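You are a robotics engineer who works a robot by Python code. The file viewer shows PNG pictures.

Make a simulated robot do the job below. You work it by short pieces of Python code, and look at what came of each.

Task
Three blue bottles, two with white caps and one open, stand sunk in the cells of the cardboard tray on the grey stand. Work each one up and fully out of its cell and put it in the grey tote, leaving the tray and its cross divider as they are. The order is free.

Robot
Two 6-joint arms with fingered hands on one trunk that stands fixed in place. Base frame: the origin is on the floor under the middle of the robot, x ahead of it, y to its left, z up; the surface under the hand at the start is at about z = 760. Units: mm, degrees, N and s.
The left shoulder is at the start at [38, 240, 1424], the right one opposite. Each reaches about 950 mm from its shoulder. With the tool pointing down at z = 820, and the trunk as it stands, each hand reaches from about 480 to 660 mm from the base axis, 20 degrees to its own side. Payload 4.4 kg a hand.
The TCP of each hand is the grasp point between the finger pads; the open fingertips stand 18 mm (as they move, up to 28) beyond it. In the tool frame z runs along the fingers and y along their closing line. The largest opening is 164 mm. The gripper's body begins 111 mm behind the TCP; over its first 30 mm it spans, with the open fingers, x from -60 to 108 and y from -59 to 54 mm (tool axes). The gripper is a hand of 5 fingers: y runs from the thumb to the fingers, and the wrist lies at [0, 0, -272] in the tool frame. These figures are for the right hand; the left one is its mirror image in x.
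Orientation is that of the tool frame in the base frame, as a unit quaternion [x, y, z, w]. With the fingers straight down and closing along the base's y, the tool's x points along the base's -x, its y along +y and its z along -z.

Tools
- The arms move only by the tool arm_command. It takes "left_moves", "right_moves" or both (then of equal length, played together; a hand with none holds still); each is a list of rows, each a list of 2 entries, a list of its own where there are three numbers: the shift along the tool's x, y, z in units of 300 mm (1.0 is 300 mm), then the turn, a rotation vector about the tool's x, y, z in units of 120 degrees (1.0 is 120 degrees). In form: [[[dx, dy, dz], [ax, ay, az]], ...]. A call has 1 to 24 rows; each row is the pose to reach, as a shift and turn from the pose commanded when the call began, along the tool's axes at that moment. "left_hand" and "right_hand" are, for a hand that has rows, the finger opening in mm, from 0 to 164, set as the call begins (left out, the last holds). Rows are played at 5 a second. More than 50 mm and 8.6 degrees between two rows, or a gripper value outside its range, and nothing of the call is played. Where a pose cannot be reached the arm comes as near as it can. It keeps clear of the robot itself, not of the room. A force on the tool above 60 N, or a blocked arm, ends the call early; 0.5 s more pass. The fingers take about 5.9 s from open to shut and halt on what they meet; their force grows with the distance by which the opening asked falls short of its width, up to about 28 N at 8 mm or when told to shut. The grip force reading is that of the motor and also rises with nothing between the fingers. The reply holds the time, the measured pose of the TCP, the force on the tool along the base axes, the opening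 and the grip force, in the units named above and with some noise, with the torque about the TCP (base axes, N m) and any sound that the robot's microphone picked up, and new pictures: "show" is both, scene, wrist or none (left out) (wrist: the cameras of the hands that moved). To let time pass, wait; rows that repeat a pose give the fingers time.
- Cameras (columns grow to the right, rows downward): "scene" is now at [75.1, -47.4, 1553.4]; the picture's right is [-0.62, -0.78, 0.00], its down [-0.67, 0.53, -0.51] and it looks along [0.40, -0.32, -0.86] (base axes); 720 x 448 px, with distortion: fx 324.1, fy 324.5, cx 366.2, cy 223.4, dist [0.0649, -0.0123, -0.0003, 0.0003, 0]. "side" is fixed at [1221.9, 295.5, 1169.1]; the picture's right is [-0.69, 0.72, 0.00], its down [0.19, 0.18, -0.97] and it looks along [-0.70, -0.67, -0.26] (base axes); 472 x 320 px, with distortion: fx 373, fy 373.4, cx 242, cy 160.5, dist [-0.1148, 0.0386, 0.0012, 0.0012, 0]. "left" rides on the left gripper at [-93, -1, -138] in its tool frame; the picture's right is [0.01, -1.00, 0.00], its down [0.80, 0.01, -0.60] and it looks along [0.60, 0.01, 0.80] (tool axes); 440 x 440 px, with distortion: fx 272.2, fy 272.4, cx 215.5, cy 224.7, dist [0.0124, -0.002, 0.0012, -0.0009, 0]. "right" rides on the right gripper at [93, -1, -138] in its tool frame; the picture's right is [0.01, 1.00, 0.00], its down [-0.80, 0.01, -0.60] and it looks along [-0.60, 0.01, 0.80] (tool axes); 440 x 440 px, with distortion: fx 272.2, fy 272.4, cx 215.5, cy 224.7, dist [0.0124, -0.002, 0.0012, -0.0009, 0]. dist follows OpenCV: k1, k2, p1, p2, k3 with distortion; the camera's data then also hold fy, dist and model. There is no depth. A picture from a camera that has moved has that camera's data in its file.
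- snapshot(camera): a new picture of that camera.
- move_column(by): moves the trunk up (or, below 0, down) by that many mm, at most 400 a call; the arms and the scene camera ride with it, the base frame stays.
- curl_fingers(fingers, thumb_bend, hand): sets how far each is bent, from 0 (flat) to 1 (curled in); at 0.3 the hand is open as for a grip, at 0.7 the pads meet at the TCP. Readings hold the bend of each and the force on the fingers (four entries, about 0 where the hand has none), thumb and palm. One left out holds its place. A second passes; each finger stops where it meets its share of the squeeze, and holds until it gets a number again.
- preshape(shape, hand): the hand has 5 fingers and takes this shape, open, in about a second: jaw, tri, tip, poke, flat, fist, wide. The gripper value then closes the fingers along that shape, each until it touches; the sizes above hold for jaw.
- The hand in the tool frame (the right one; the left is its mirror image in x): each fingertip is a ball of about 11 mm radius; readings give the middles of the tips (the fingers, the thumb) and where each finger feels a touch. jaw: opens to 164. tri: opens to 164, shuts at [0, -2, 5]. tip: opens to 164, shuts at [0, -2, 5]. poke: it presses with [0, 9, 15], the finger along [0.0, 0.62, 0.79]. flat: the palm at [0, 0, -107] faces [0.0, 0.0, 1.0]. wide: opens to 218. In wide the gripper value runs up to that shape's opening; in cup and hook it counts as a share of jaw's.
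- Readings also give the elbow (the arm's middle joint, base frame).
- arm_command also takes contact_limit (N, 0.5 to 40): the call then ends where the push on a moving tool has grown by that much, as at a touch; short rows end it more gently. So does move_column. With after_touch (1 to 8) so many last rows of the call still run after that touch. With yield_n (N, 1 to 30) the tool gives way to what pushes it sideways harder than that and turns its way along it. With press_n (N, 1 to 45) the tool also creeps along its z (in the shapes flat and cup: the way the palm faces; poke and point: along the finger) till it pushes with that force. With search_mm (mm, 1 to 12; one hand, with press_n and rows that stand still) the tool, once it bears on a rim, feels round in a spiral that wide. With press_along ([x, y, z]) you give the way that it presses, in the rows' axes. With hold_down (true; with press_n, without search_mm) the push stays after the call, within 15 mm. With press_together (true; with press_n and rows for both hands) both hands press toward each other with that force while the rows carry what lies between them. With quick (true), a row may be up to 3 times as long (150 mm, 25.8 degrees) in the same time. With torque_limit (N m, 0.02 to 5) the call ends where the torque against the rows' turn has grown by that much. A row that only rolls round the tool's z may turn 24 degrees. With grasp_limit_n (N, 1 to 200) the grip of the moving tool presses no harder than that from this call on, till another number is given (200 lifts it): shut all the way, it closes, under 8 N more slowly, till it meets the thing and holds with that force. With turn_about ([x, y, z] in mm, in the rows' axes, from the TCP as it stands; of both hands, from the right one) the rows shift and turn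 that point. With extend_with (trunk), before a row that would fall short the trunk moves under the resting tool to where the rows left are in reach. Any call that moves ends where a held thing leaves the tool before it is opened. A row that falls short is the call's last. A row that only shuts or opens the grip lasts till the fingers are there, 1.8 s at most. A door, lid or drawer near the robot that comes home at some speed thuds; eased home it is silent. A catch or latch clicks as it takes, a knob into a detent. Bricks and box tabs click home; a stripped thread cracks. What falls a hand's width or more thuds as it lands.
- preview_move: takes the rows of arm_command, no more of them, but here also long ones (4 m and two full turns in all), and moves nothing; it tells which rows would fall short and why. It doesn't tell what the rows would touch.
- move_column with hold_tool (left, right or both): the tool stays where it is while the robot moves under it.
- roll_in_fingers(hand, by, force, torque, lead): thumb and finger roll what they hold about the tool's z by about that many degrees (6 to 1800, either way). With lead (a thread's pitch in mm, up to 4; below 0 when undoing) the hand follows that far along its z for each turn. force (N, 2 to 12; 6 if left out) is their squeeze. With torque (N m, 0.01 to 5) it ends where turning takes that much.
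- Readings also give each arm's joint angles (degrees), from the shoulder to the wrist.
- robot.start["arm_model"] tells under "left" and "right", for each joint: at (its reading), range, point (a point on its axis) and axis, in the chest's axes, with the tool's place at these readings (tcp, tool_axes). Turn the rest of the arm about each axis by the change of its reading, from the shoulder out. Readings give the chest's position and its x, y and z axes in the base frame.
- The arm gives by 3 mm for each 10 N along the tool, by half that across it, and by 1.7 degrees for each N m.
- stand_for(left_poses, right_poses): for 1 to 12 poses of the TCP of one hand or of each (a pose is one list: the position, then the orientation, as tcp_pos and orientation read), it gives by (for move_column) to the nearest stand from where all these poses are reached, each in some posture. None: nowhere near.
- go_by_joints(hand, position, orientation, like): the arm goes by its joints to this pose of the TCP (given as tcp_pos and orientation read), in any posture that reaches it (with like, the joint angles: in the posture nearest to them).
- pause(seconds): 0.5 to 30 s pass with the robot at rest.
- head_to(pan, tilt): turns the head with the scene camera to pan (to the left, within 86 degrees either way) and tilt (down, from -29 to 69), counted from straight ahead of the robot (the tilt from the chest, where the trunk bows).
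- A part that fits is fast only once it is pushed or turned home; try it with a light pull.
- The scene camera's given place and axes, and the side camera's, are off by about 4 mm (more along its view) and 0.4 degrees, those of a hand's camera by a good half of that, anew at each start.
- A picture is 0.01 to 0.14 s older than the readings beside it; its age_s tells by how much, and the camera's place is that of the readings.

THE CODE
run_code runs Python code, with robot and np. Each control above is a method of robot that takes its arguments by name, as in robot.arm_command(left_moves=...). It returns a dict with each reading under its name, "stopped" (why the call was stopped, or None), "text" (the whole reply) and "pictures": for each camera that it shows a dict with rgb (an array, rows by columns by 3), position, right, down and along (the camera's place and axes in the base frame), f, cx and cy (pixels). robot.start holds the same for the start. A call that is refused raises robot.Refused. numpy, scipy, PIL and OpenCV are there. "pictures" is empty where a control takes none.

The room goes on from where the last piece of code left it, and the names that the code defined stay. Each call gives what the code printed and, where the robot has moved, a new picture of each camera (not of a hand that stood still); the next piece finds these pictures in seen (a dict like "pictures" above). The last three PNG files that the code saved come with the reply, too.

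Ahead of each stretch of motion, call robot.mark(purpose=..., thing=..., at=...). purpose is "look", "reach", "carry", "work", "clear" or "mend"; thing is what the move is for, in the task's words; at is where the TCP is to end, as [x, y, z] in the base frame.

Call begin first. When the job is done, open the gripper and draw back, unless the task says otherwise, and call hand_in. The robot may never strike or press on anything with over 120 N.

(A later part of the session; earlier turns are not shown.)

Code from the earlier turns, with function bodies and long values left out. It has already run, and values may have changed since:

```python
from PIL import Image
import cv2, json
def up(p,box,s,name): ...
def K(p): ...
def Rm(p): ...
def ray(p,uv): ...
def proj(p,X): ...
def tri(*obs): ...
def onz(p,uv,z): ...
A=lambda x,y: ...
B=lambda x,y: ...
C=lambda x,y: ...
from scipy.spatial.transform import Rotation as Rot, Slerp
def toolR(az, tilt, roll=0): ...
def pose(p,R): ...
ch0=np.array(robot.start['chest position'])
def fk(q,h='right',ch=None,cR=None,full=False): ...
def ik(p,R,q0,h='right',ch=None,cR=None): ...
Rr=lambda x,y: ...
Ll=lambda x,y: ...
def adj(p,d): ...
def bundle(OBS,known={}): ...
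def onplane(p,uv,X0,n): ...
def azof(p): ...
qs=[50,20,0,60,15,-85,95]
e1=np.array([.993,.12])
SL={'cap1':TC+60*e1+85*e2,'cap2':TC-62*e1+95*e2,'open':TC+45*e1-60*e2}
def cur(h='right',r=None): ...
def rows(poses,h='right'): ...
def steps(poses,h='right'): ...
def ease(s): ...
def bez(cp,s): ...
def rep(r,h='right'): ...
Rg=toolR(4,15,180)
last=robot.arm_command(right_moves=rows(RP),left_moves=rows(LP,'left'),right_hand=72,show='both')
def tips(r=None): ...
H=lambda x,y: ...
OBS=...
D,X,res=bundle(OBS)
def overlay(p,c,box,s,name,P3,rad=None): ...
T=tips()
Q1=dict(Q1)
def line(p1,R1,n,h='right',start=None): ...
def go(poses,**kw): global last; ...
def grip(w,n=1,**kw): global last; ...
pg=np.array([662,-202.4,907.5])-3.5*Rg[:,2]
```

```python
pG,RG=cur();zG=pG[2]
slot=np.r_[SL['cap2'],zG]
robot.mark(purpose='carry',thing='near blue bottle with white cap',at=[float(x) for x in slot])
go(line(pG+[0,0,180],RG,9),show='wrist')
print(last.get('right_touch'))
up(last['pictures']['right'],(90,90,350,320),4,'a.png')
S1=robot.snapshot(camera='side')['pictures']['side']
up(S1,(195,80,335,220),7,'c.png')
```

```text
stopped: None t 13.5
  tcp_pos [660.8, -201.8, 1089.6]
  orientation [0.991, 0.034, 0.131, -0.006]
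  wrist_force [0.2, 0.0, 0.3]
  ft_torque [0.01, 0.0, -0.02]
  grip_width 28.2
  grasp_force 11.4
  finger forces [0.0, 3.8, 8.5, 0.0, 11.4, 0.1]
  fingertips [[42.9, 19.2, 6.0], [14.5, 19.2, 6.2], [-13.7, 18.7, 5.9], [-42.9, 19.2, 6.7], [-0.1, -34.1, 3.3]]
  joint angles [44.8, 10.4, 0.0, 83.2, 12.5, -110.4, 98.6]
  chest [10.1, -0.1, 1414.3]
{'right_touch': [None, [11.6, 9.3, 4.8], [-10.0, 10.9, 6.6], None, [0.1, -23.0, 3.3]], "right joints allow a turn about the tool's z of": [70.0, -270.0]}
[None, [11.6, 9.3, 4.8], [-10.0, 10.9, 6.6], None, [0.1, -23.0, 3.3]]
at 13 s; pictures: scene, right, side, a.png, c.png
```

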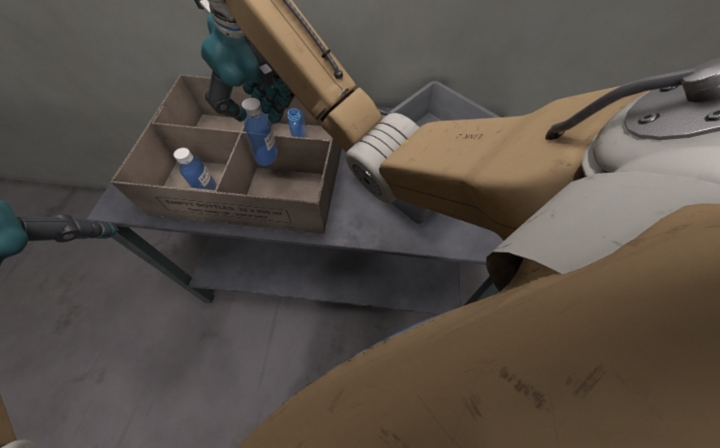

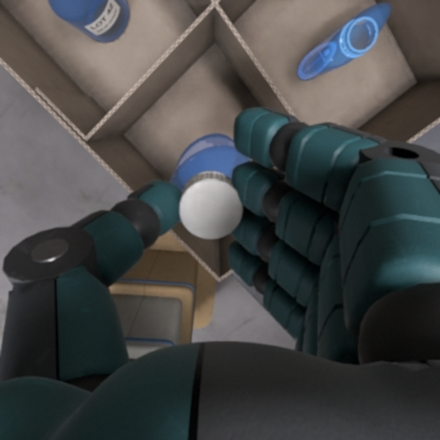

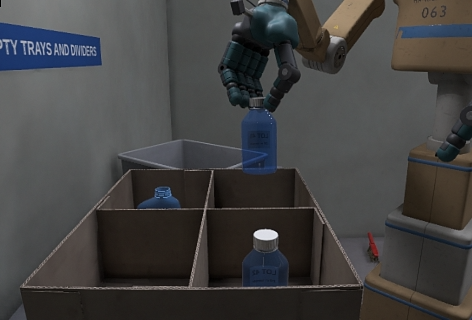

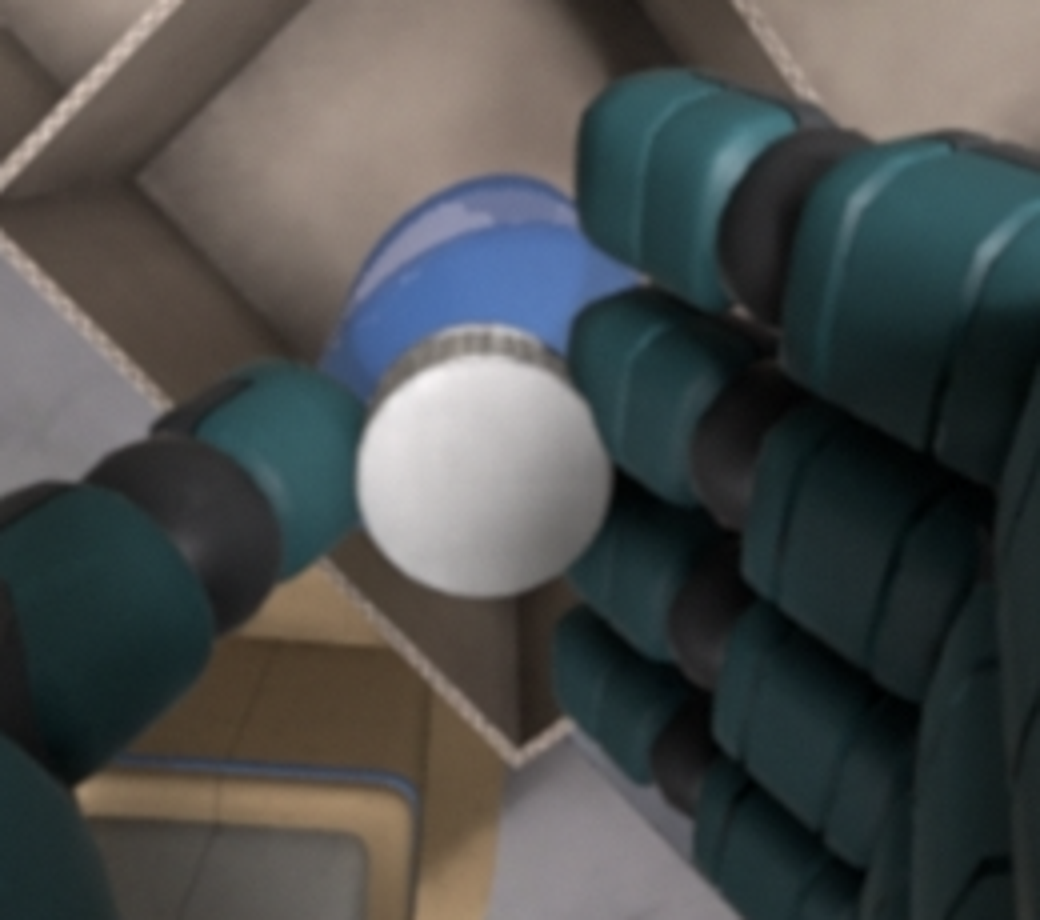

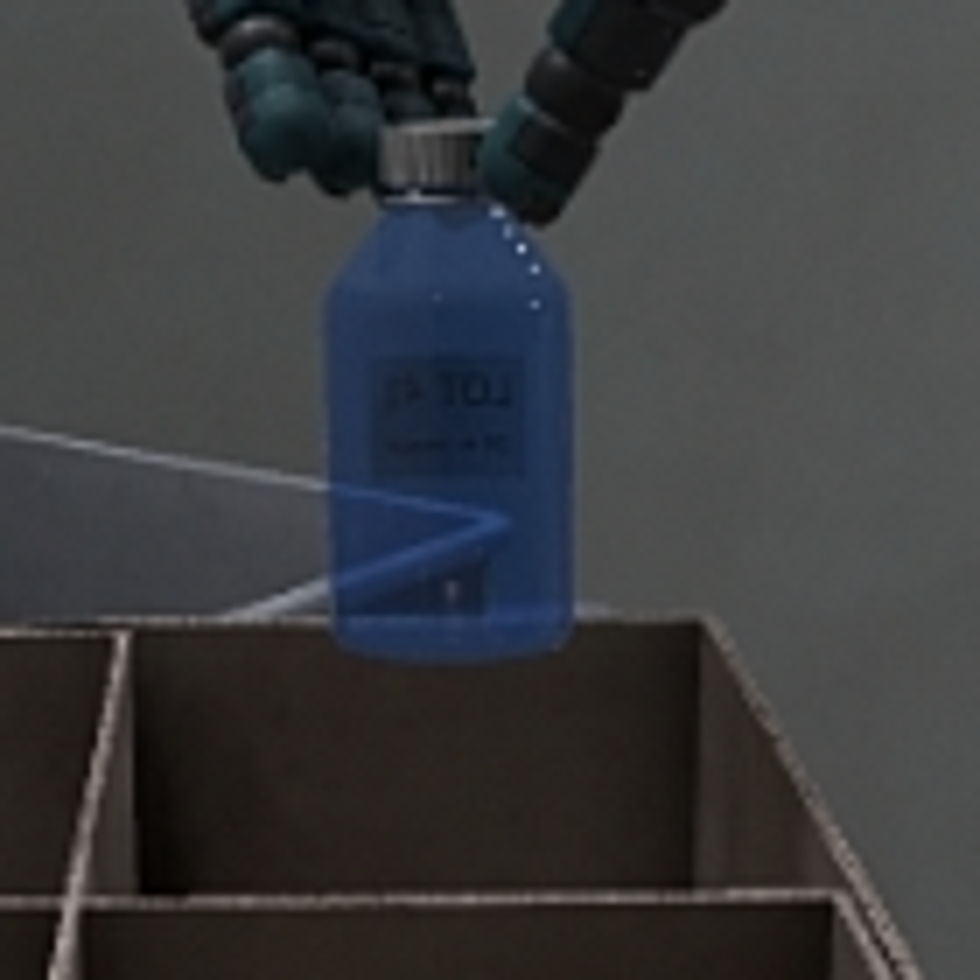

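```python
Q2=dict(seen)
up(Q2['scene'],(225,85,315,175),10,'a.png')
up(Q2['right'],(280,0,400,100),8,'b.png')
def carry(p1,az0,az1,tilt,cps,n,Rfix=np.eye(3)):
    p0,R0=cur();R1=Rfix@Rot.from_euler('z',az1-az0,degrees=True).as_matrix()@R0;sl=Slerp([0,1],Rot.from_matrix([R0,R1]))
    cp=[p0]+cps+[p1];ss=np.linspace(0,1,400);pp=np.array([bez(cp,s) for s in ss]);L=np.r_[0,np.cumsum(np.linalg.norm(np.diff(pp,axis=0),axis=1))]
    w=np.minimum(1,np.minimum((np.arange(n)+.7)/3.5,(n-np.arange(n)-.3)/4.5));S=np.cumsum(w)/w.sum()
    return [(bez(cp,np.interp(s*L[-1],L,ss)),sl(min(1,s)).as_matrix()) for s in S]
CP=carry(slot+[0,0,22],4,-46,15,[[625,-400,1105],[470,-705,1130]],20)
for p,R in CP: print(p)
print(steps(CP),robot.preview_move(right_moves=rows(CP))['text'])
```

```text
[ 659.39 -209.34 1090.19]
[ 655.61 -227.6  1091.6 ]
[ 648.74 -256.4  1093.74]
[ 638.53 -293.42 1096.19]
[ 627.16 -330.14 1098.13]
[ 614.84 -366.58 1099.38]
[ 601.73 -402.76 1099.78]
[ 587.95 -438.68 1099.13]
[ 573.58 -474.33 1097.2 ]
[ 558.71 -509.65 1093.66]
[ 543.43 -544.53 1088.12]
[ 527.86 -578.77 1080.02]
[ 512.2  -611.99 1068.58]
[ 496.78 -643.45 1052.73]
[ 482.29 -671.74 1031.14]
[ 469.93 -694.51 1002.84]
[ 462.42 -707.23  974.94]
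[ 458.77 -712.62  952.81]
[ 457.28 -714.39  938.46]
[ 456.83 -714.78  932.5 ]
(np.float64(38.48513170560891), np.float64(3.0464216634429486)) every row is in reach
right fingertips at the last pose, as now bent (base frame): [[474.0, -759.0, 938.0], [455.0, -739.0, 931.0], [436.0, -720.0, 923.0], [417.0, -699.0, 916.0], [483.0, -692.0, 930.0]]
at 13 s; pictures: scene, side, a.png, b.png
```

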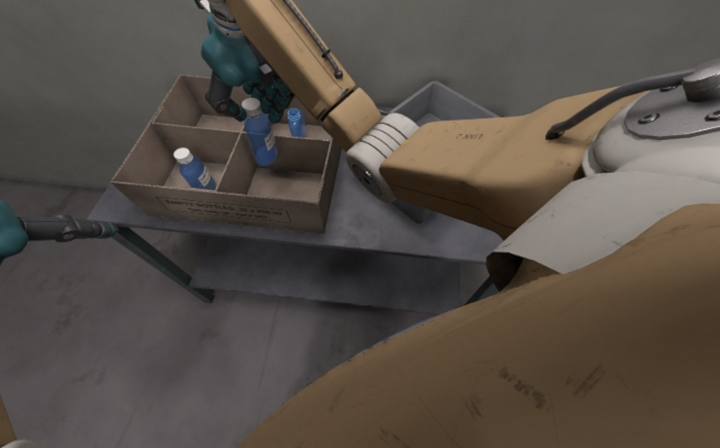

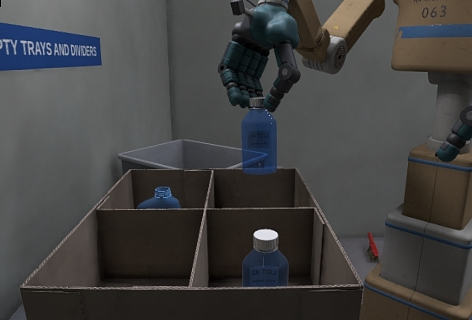

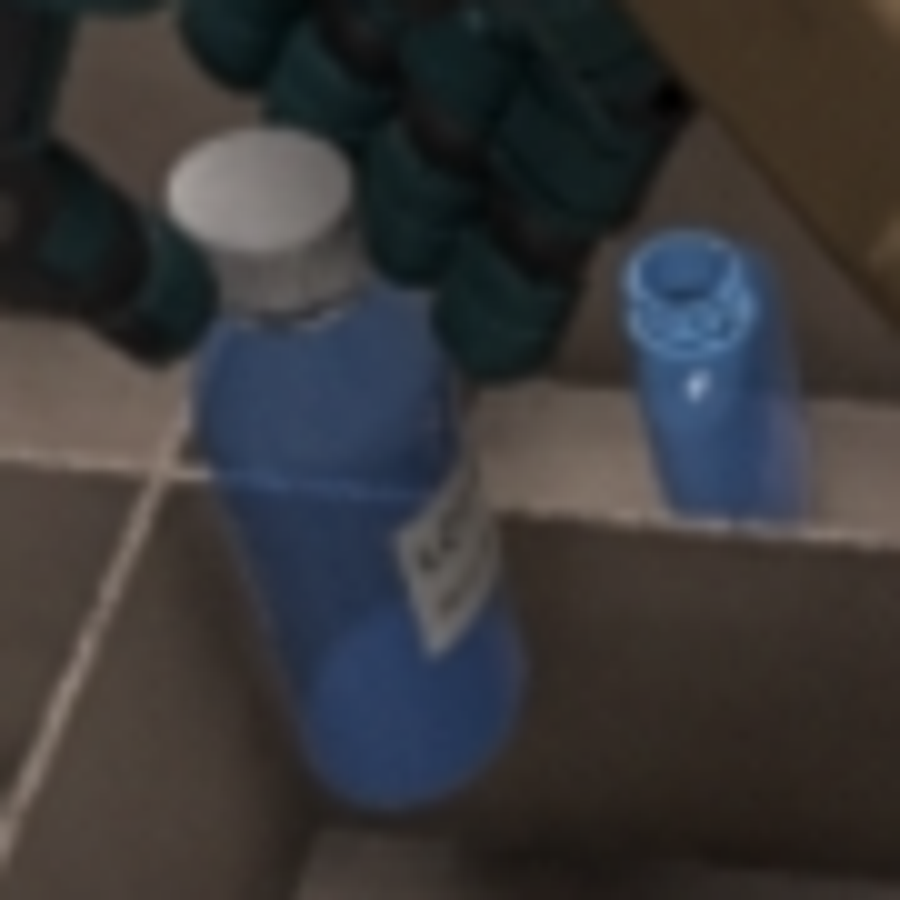

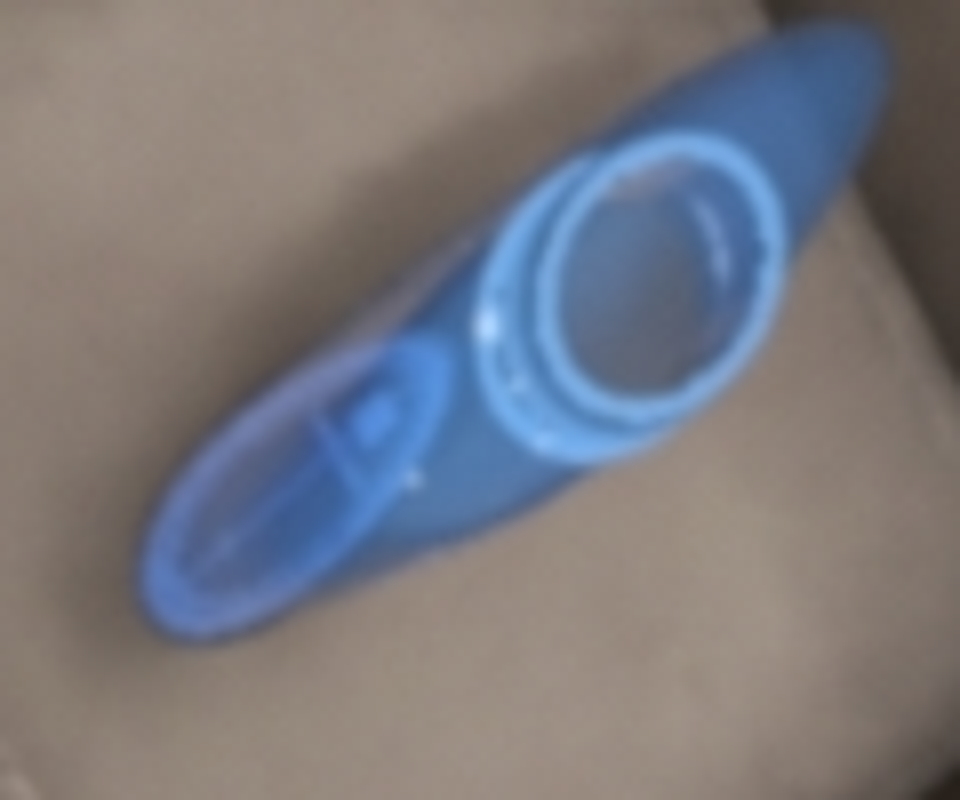

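```python
def cc(box,s): return lambda x,y:(box[0]+x/s-.5,box[1]+y/s-.5)
sA=adj(Q2['scene'],D['scene']);dA=adj(S1,D['side'])
top,e_1=tri((sA,cc((225,85),10)(260,189)),(dA,cc((195,80),7)(440,125)))
bot,e_2=tri((sA,cc((225,85),10)(412,703)),(dA,cc((195,80),7)(454,643)))
ax=(top-bot)/np.linalg.norm(top-bot);lean=np.degrees(np.arccos(ax[2]));print(top,bot,e_1,e_2,ax,lean)
def fixR(ax):
    v=np.cross(ax,[0,0,1]);return Rot.from_rotvec(v/np.linalg.norm(v)*np.arccos(ax[2])).as_matrix()
assert lean<7
Rz=Rot.from_euler('z',-50,degrees=True).as_matrix()
CP=carry(slot+[0,0,18],4,-46,15,[[625,-400,1095],[470,-705,1120]],20,fixR(Rz@ax))
t=robot.preview_move(right_moves=rows(CP))['text'];assert t.startswith('every'),t
go(CP,show='wrist')
up(last['pictures']['right'],(0,0,440,440),2,'a.png')
```

```text
[ 664.6 -198.1 1096.7] [ 668.  -188.8  947.2] [0.3, 0.3] [0.4, 0.4] [-0.02 -0.06  1.  ] 3.7894079600124355
stopped: None t 18.4
  tcp_pos [457.5, -716.1, 929.3]
  orientation [0.915, -0.386, 0.098, 0.071]
  wrist_force [-1.0, 0.5, -0.9]
  ft_torque [-0.02, 0.0, -0.01]
  grip_width 27.9
  grasp_force 11.1
  finger forces [0.0, 4.0, 8.3, 0.0, 11.3, 0.0]
  fingertips [[42.9, 19.2, 6.0], [14.5, 19.2, 6.2], [-13.7, 18.7, 5.9], [-42.9, 19.2, 6.7], [-0.1, -34.1, 3.3]]
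  joint angles [12.6, 56.4, 0.0, 64.0, 45.6, -76.4, 119.3]
  chest [9.0, -3.7, 1414.2]
{'right_touch': [None, [10.3, 10.0, 4.9], [-10.4, 10.9, 6.3], None, [-0.1, -22.4, 3.1]], "right joints allow a turn about the tool's z of": [50.0, -290.0]}
at 18 s; pictures: scene, right, side, a.png
```

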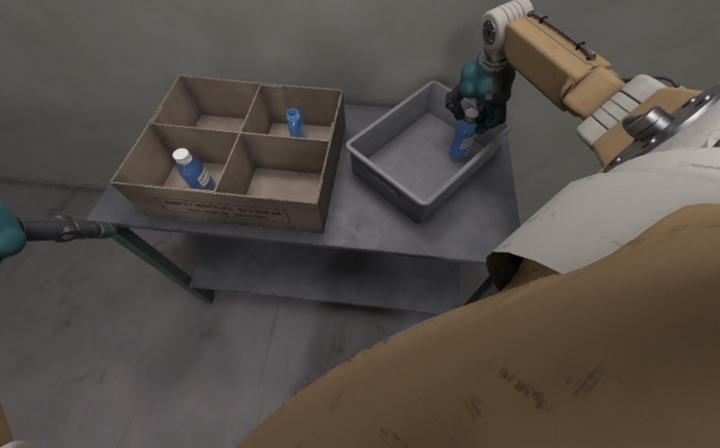

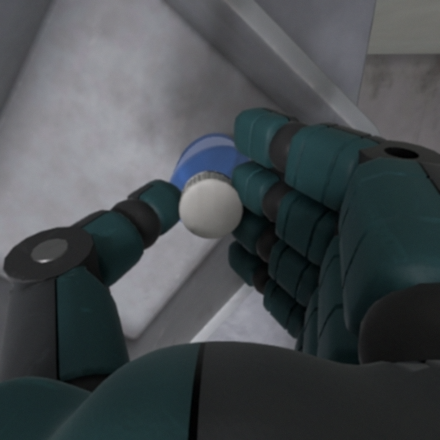

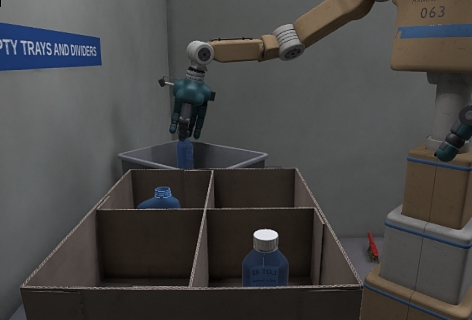

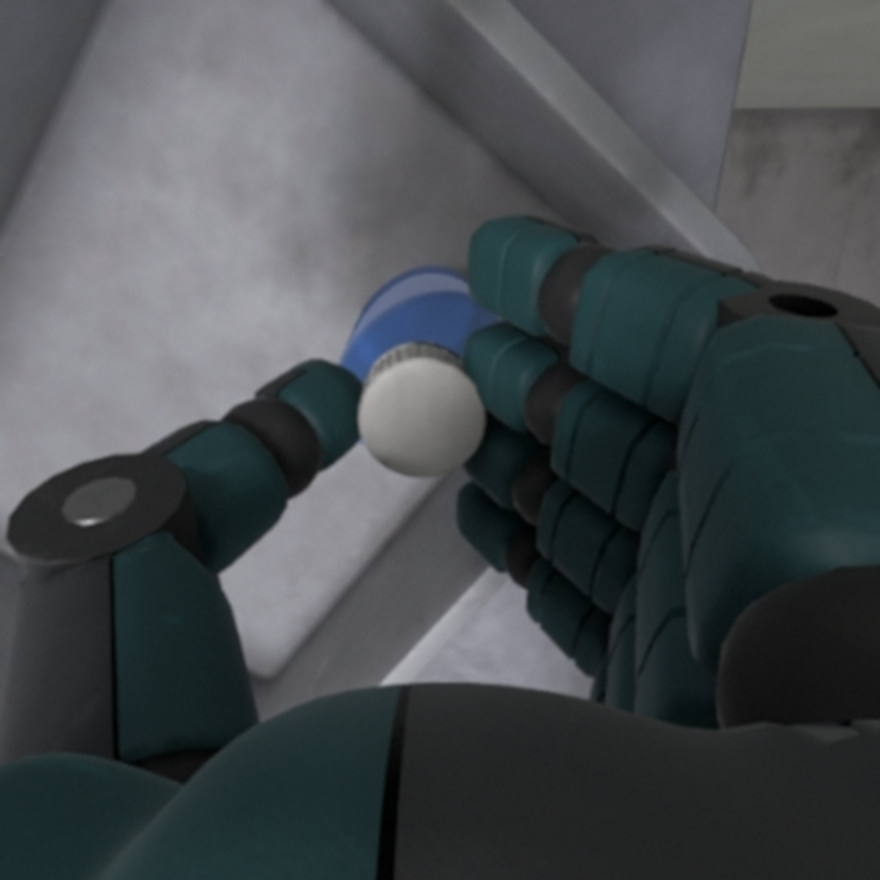

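```python
p0,R0=cur()
dzs=[4,9,13,16,18,20,22,24,26,28,30]
PP=[(p0+np.r_[e1*9*min(1,d/13),-d],R0) for d in dzs]
go(PP,contact_limit=3,show='wrist')
up(last['pictures']['right'],(90,90,350,320),4,'a.png')
up(robot.snapshot(camera='scene')['pictures']['scene'],(420,80,520,180),9,'b.png')
up(robot.snapshot(camera='side')['pictures']['side'],(145,100,225,180),10,'c.png')
```

```text
stopped: stopped in row 8 (right hand): the force on the tool changed by as much as was asked; the commanded pose now lies on the row's line, as far along as the tool got t 20.6
  tcp_pos [466.8, -714.1, 910.3]
  orientation [0.915, -0.386, 0.097, 0.071]
  wrist_force [0.1, -0.5, 2.2]
  ft_torque [0.0, 0.01, -0.01]
  grip_width 28.0
  grasp_force 13.8
  finger forces [0.0, 5.0, 9.8, 0.1, 13.5, 0.1]
  fingertips [[42.9, 19.2, 6.0], [14.5, 19.2, 6.2], [-13.7, 18.7, 5.9], [-42.9, 19.2, 6.7], [0.6, -33.3, 3.6]]
  joint angles [15.4, 53.5, 0.0, 59.1, 42.8, -74.6, 117.2]
  chest [8.9, -3.4, 1414.2]
{'right_touch': [None, [11.3, 9.8, 4.8], [-9.6, 11.3, 6.7], None, [0.4, -22.4, 3.4]], "right joints allow a turn about the tool's z of": [50.0, -280.0], 'stopped in row 8 (right hand)': "the force on the tool changed by as much as was asked; the commanded pose now lies on the row's line, as far along as the tool got"}
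at 21 s; pictures: scene, right, side, a.png, b.png, c.png
```

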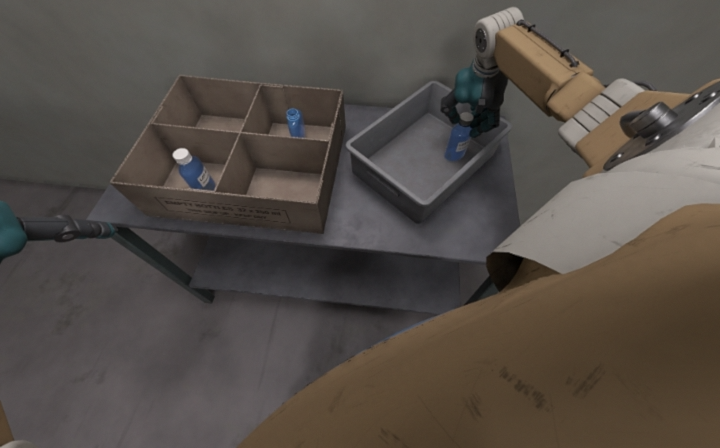

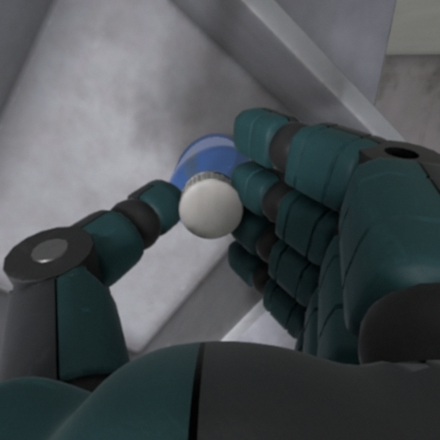

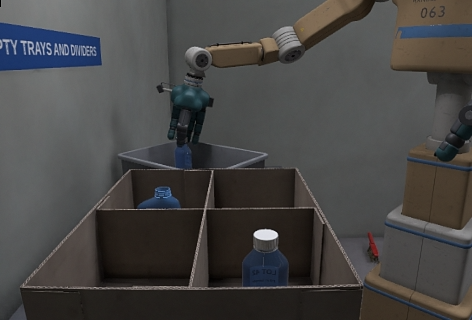

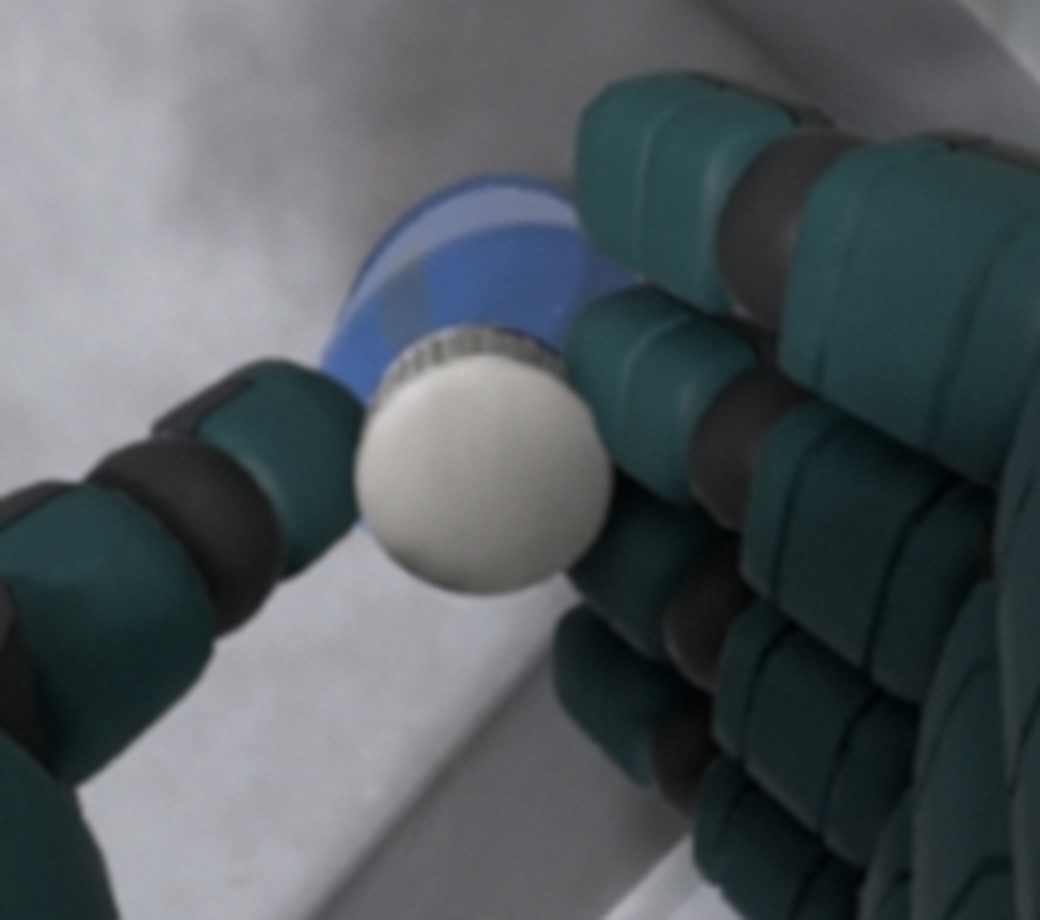

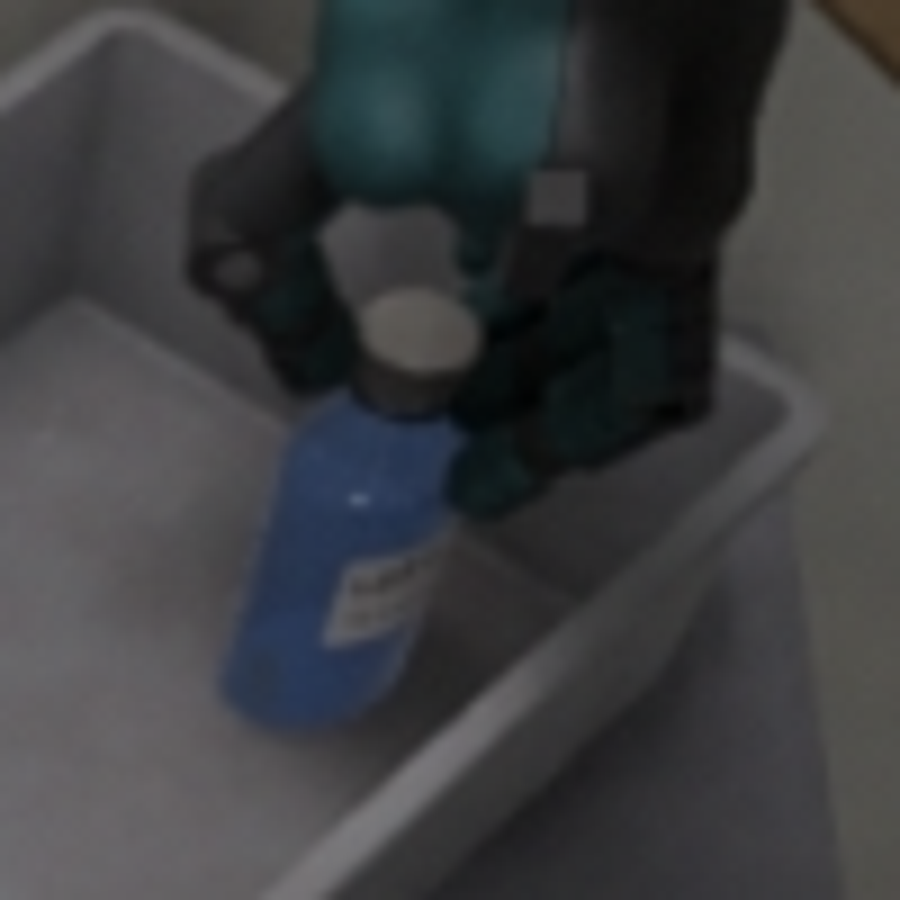

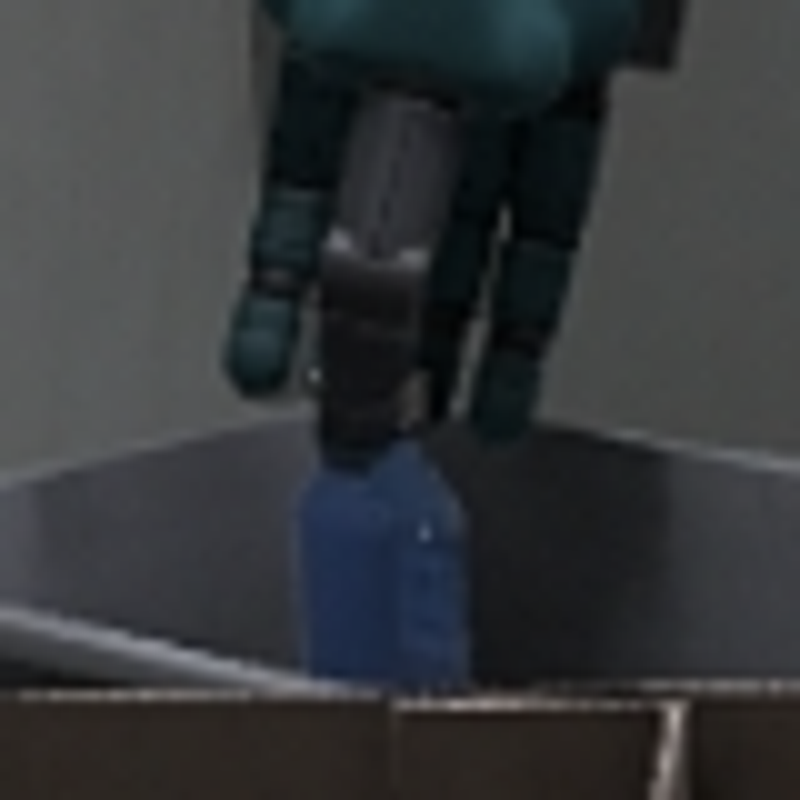

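```python
# hand camera calibration from the seated cap
pS,RS=cur();camS=adj(last['pictures']['right'],D['right'])
capS=onz(camS,cc((90,90),4)(485,475),917.5);print('seated cap by hand cam',capS,'by touch',pS+RS@np.array([-.3,-4.3,4.2]))
robot.mark(purpose='clear',thing='near blue bottle with white cap',at=[float(x) for x in pS+[0,0,80]])
grip(62,1,show='wrist')
def graspR(az,tilt): return toolR(az,tilt,180)@Rot.from_euler('x',-3.2,degrees=True).as_matrix()
Rg=graspR(14.5,34);print(Rg)
OFF=np.array([0,-4.3,4.2])
pg=np.array([831.4,-31,908.5])-Rg@OFF
pre=pg-45*Rg[:,2]+[0,0,25]
DZ=-150
print(pg,pre,ik(pg,Rg,qs,ch=ch0+[0,0,DZ]))
def reach(p1,R1,cps,n,hold=0.0):
    p0,R0=cur();sl=Slerp([0,1],Rot.from_matrix([R0,R1]))
    cp=[p0]+cps+[p1];ss=np.linspace(0,1,400);pp=np.array([bez(cp,s) for s in ss]);L=np.r_[0,np.cumsum(np.linalg.norm(np.diff(pp,axis=0),axis=1))]
    w=np.minimum(1,np.minimum((np.arange(n)+.7)/3.5,(n-np.arange(n)-.3)/3.5));S=np.cumsum(w)/w.sum()
    return [(bez(cp,np.interp(s*L[-1],L,ss)),sl(float(np.clip((s-hold)/(1-hold),0,1))).as_matrix()) for s in S]
p0,_=cur()
RP=reach(pre-[0,0,DZ],Rg,[p0+[0,0,110],p0+[0,0,200],[760,-400,1125]],23,.08)
for p,R in RP: print(p)
print(steps(RP),robot.preview_move(right_moves=rows(RP))['text'])
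```

```text
seated cap by hand cam [ 471.7 -712.3  917.5] by touch [ 470.2  -711.78  905.92]
stopped: None t 22.1
  tcp_pos [466.0, -713.6, 909.4]
  orientation [0.915, -0.386, 0.097, 0.071]
  wrist_force [1.1, 0.4, 0.1]
  ft_torque [0.02, 0.05, -0.03]
  grip_width 63.7
  grasp_force 0.1
  finger forces [0.0, 0.0, 0.0, 0.0, 0.1, 0.0]
  fingertips [[43.2, 41.6, 6.9], [13.9, 41.9, 6.9], [-14.0, 42.1, 7.6], [-43.0, 42.2, 7.2], [-0.7, -46.8, 2.8]]
  joint angles [15.3, 53.5, 0.0, 59.1, 42.7, -74.6, 117.2]
  chest [9.0, -3.6, 1414.2]
{'left_mean force': [-0.06, 0.2, 0.03], 'right_mean force': [0.1, -0.11, 1.08], "right joints allow a turn about the tool's z of": [50.0, -280.0]}
[[ 0.8   0.22  0.55]
 [ 0.21 -0.97  0.09]
 [ 0.56  0.05 -0.83]]
[830.02 -35.55 912.18] [805.06 -39.41 974.42] (array([ 70.5,  -1.5,   0. ,  24.2,   4.1, -56.7,  96.3]), 0.0)
[ 466.01 -713.59  918.13]
[ 466.37 -713.19  939.31]
[ 469.64 -709.55  972.56]
[ 482.29 -694.87 1011.3 ]
[ 502.92 -669.7  1040.09]
[ 526.72 -639.2  1060.16]
[ 551.25 -606.19 1074.67]
[ 575.66 -571.73 1085.63]
[ 599.59 -536.26 1094.16]
[ 622.86 -499.97 1100.92]
[ 645.34 -462.97 1106.35]
[ 666.94 -425.31 1110.73]
[ 687.57 -387.02 1114.26]
[ 707.12 -348.11 1117.1 ]
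[ 725.49 -308.59 1119.34]
[ 742.54 -268.47 1121.08]
[ 758.15 -227.74 1122.4 ]
[ 772.13 -186.42 1123.34]
[ 784.31 -144.52 1123.97]
[ 794.45 -102.08 1124.32]
[ 800.73  -69.01 1124.43]
[ 803.93  -48.06 1124.43]
[ 805.06  -39.41 1124.42]
(np.float64(43.636321367322886), np.float64(3.438984266182963)) every row is in reach
right fingertips at the last pose, as now bent (base frame): [[852.0, -70.0, 1144.0], [828.0, -76.0, 1127.0], [806.0, -82.0, 1112.0], [783.0, -88.0, 1095.0], [795.0, 8.0, 1118.0]]
at 22 s; pictures: scene, right, side
```

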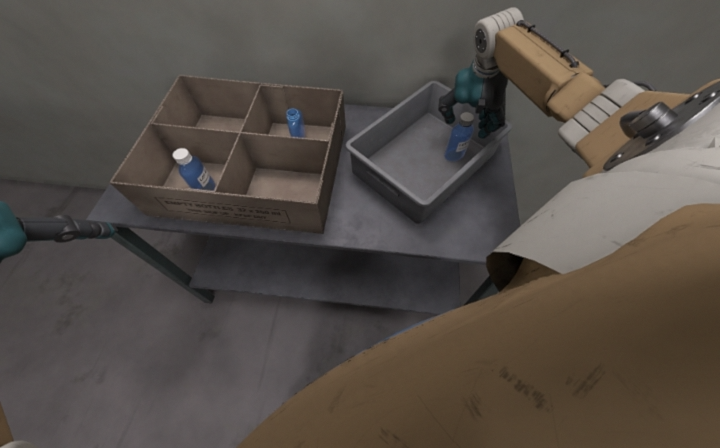

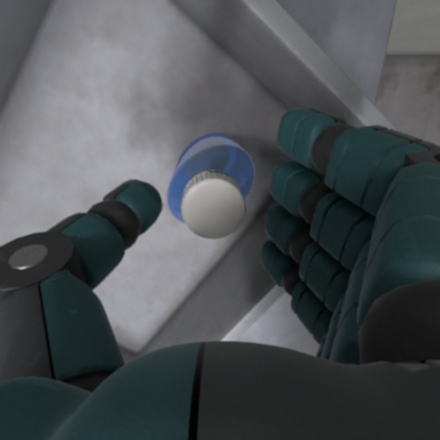

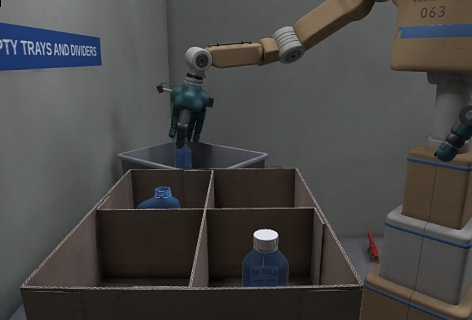

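```python
DZ=-175
Rg=graspR(14.5,35);pg=np.array([831.4,-31,908.5])-Rg@OFF;pre=pg-45*Rg[:,2]+[0,0,25]
RP=reach(pre-[0,0,DZ],Rg,[p0+[0,0,110],p0+[0,0,200],[750,-400,1140]],23,.08)
t=robot.preview_move(right_moves=rows(RP))['text'];assert t.startswith('every'),t
robot.mark(purpose='reach',thing='far blue bottle with white cap',at=[float(x) for x in pg])
go(RP)
if last['stopped'] is None:
    last=robot.move_column(by=DZ);rep(last);print(last['left_tcp_pos'])
print(pre)
```

```text
stopped: None t 27.1
  tcp_pos [804.9, -36.5, 1148.7]
  orientation [0.947, 0.111, 0.302, -0.008]
  wrist_force [-0.4, -0.1, -0.7]
  ft_torque [0.0, 0.01, 0.0]
  grip_width 63.0
  grasp_force 0.1
  finger forces [0.0, 0.0, 0.0, 0.0, 0.0, 0.1]
  fingertips [[43.2, 41.6, 6.9], [13.9, 41.9, 6.9], [-14.0, 42.1, 7.6], [-43.0, 42.2, 7.2], [-0.3, -45.6, 2.5]]
  joint angles [62.0, -2.2, 0.0, 56.9, 1.0, -80.0, 96.3]
  chest [11.1, 1.9, 1414.6]
{"right joints allow a turn about the tool's z of": [70.0, -260.0]}
stopped: None t 29.8
  tcp_pos [802.9, -36.0, 974.5]
  orientation [0.946, 0.112, 0.303, -0.01]
  wrist_force [-0.4, 0.0, -0.2]
  ft_torque [-0.03, -0.03, -0.02]
  grip_width 63.0
  grasp_force 0.0
  finger forces [0.0, 0.1, 0.0, 0.1, 0.1, 0.0]
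  fingertips [[43.2, 41.6, 6.9], [13.9, 41.9, 6.9], [-14.0, 42.1, 7.6], [-43.0, 42.2, 7.2], [-0.3, -45.6, 2.5]]
  joint angles [62.2, -2.0, 0.0, 59.1, 0.8, -81.1, 96.3]
  chest [14.5, 1.4, 1238.8]
{}
[598.0, 241.8, 857.7]
[804.38 -39.59 973.94]
at 30 s; pictures: scene, right, left, side
```

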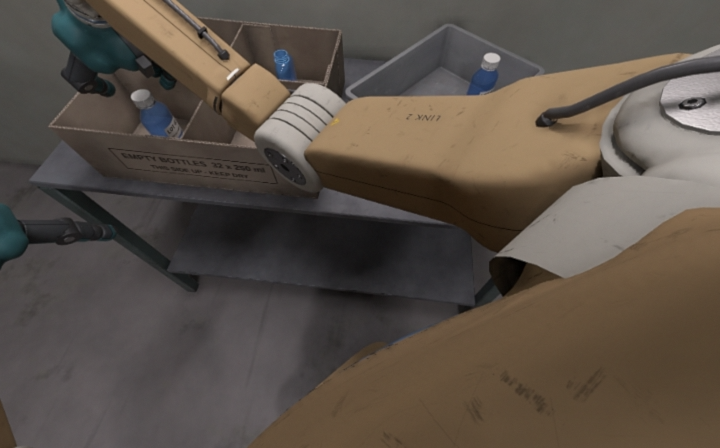

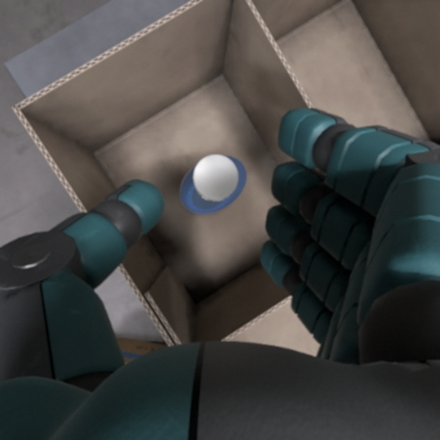

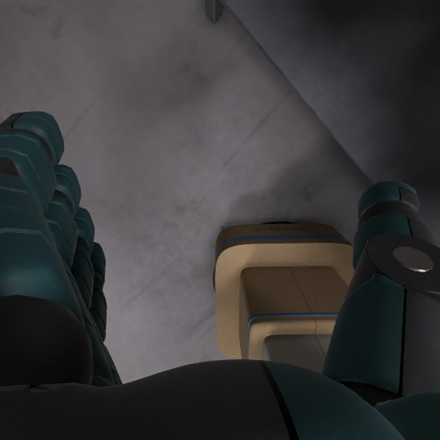

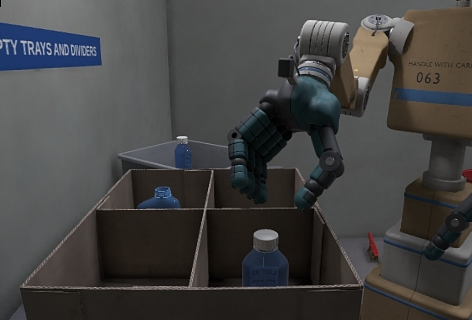

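```python
Q3=dict(seen)
def capfit(p,uv,r=32):
    im=np.array(p['rgb'],float);x0,y0=int(uv[0]-r),int(uv[1]-r)
    c=cv2.resize(im[y0:y0+2*r,x0:x0+2*r],None,fx=6,fy=6,interpolation=cv2.INTER_CUBIC)
    return c,x0,y0
up(Q3['right'],(170,135,260,225),10,'a.png')
cam=adj(Q3['right'],D['right'])
ring=lambda c,r:[np.array(c)+r*np.array([np.cos(a),np.sin(a),0]) for a in np.linspace(0,2*np.pi,24,endpoint=False)]
overlay(Q3['right'],'right',(170,135,260,225),10,'a.png',ring(X['cap1'],18.6))
overlay(Q3['side'],'side',(215,160,335,270),8,'b.png',tips(),11)
```

```text
at 30 s; pictures: a.png, b.png
```

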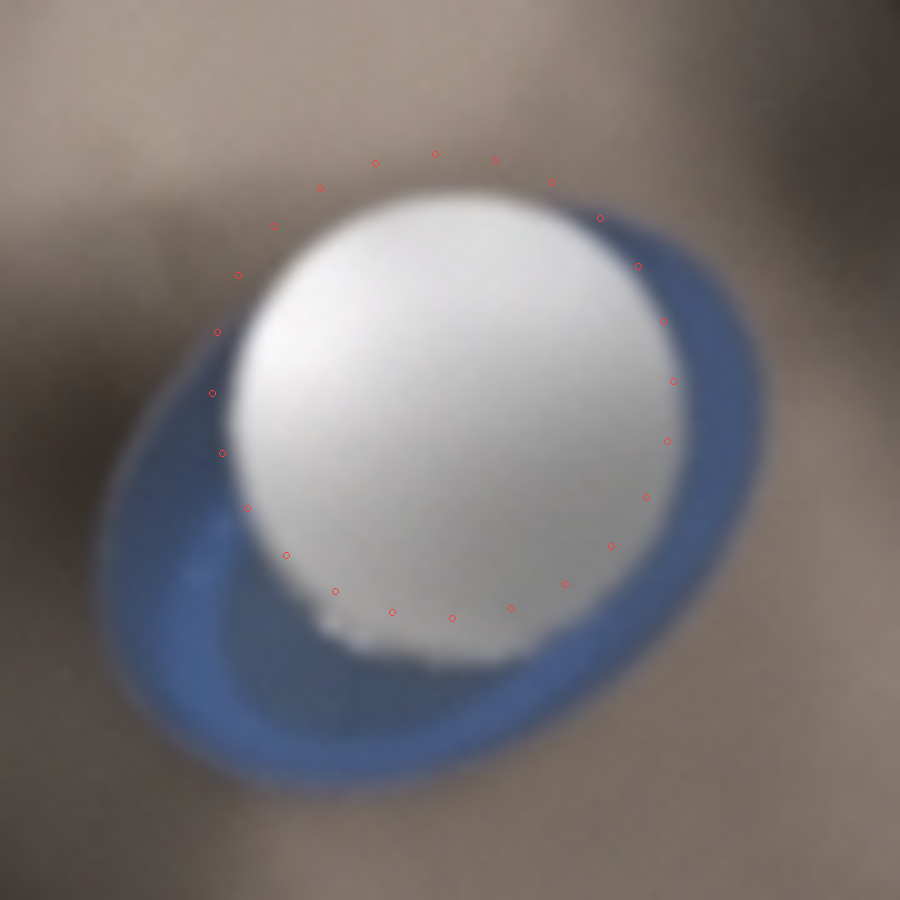

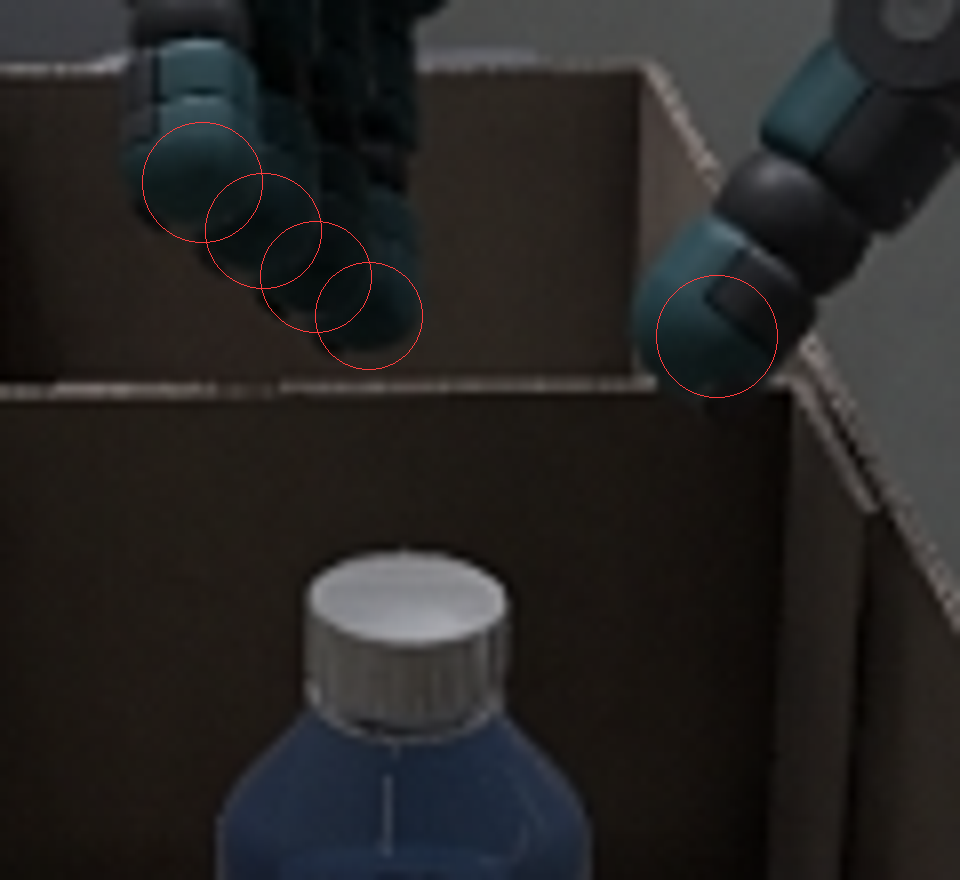

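```python
uv=cc((170,135),10)(457,421)
print(onz(cam,uv,917.5))
OBS+=[('right',Q3['right'],'cap1',uv),('right',Q3['right'],'nearL',(14,105.5)),('right',Q2['right'],'open',cc((280,0),8)(660,280)),('right',Q2['right'],'cross',(215.5,5)),('right',Q2['right'],'dN',(88.5,138.5)),('right',Q2['right'],'nearR',cc((90,90),4)(515,765))]
D,X,res=bundle(OBS);print(D);[print(k,v) for k,v in X.items()];print(np.abs(res).max())
c1=onz(cam,uv,917.5)-np.r_[0.8*Rg[:2,0]/np.linalg.norm(Rg[:2,0]),0]+np.r_[1.2*Rg[:2,1],0]
print(c1)
pg=np.r_[c1[:2],908]-Rg@OFF
PP=line(pg,Rg,7);print(pg,robot.preview_move(right_moves=rows(PP))['text'])
```

```text
[830.7 -32.4 917.5]
{'scene': array([-4.66,  1.28,  2.1 ,  0.32,  0.3 , -0.13]), 'side': array([-0.28, -1.05,  4.65,  0.3 ,  0.05, -0.04]), 'right': array([-0.21,  1.82,  4.16, -0.  ,  0.13, -0.07]), 'left': array([-0.81,  1.99,  3.59,  0.15,  0.06, -0.01])}
cap1 [830.85 -32.51 917.49]
cap2 [ 662.63 -202.55  916.4 ]
cross [ 814.95 -188.73  909.08]
dF [ 957.94 -326.67  909.71]
dN [676.31 -48.72 910.09]
dR [ 644.78 -359.43  907.81]
farL [1136.12 -156.75  911.67]
farR [ 784.68 -508.59  910.45]
nearL [848.56 132.31 912.51]
nearR [ 495.29 -219.9   908.97]
open [ 802.74 -343.05  905.48]
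2.0994305376482316
[830.19 -33.77 917.5 ]
[828.74 -38.34 911.63] every row is in reach
right fingertips at the last pose, as now bent (base frame): [[876.0, -72.0, 931.0], [853.0, -78.0, 914.0], [831.0, -84.0, 898.0], [808.0, -90.0, 881.0], [821.0, 4.0, 905.0]]
at 30 s; pictures: scene, side
```

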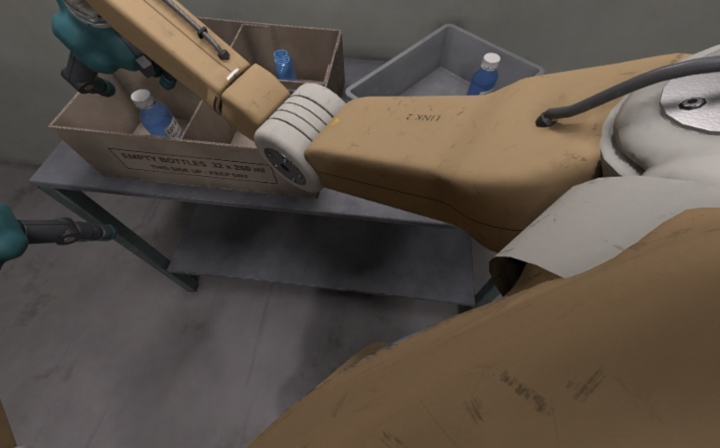

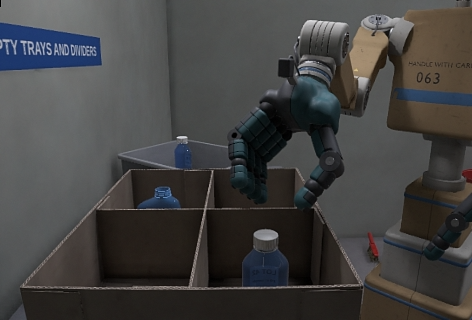

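```python
go(line(pg-[1.5,.4,0],Rg,7),right_hand=54,show='wrist')
print(cur()[0]-pg)
up(last['pictures']['right'],(90,90,350,320),4,'a.png')
up(robot.snapshot(camera='side')['pictures']['side'],(205,180,325,290),8,'c.png')
```

```text
stopped: None t 31.6
  tcp_pos [828.4, -39.5, 910.1]
  orientation [0.947, 0.115, 0.301, -0.01]
  wrist_force [-1.1, 0.3, 0.7]
  ft_torque [0.01, 0.0, 0.01]
  grip_width 53.8
  grasp_force 0.0
  finger forces [0.0, 0.0, 0.0, 0.0, 0.1, 0.0]
  fingertips [[43.3, 37.9, 6.1], [14.1, 37.4, 6.1], [-13.4, 37.8, 6.4], [-42.9, 37.6, 6.0], [-0.2, -41.4, 2.8]]
  joint angles [64.0, -1.5, 0.0, 43.9, 2.0, -67.9, 95.6]
  chest [16.4, 0.3, 1239.3]
{"right joints allow a turn about the tool's z of": [70.0, -260.0]}
[-0.34 -1.16 -1.53]
at 32 s; pictures: scene, right, side, a.png, c.png
```

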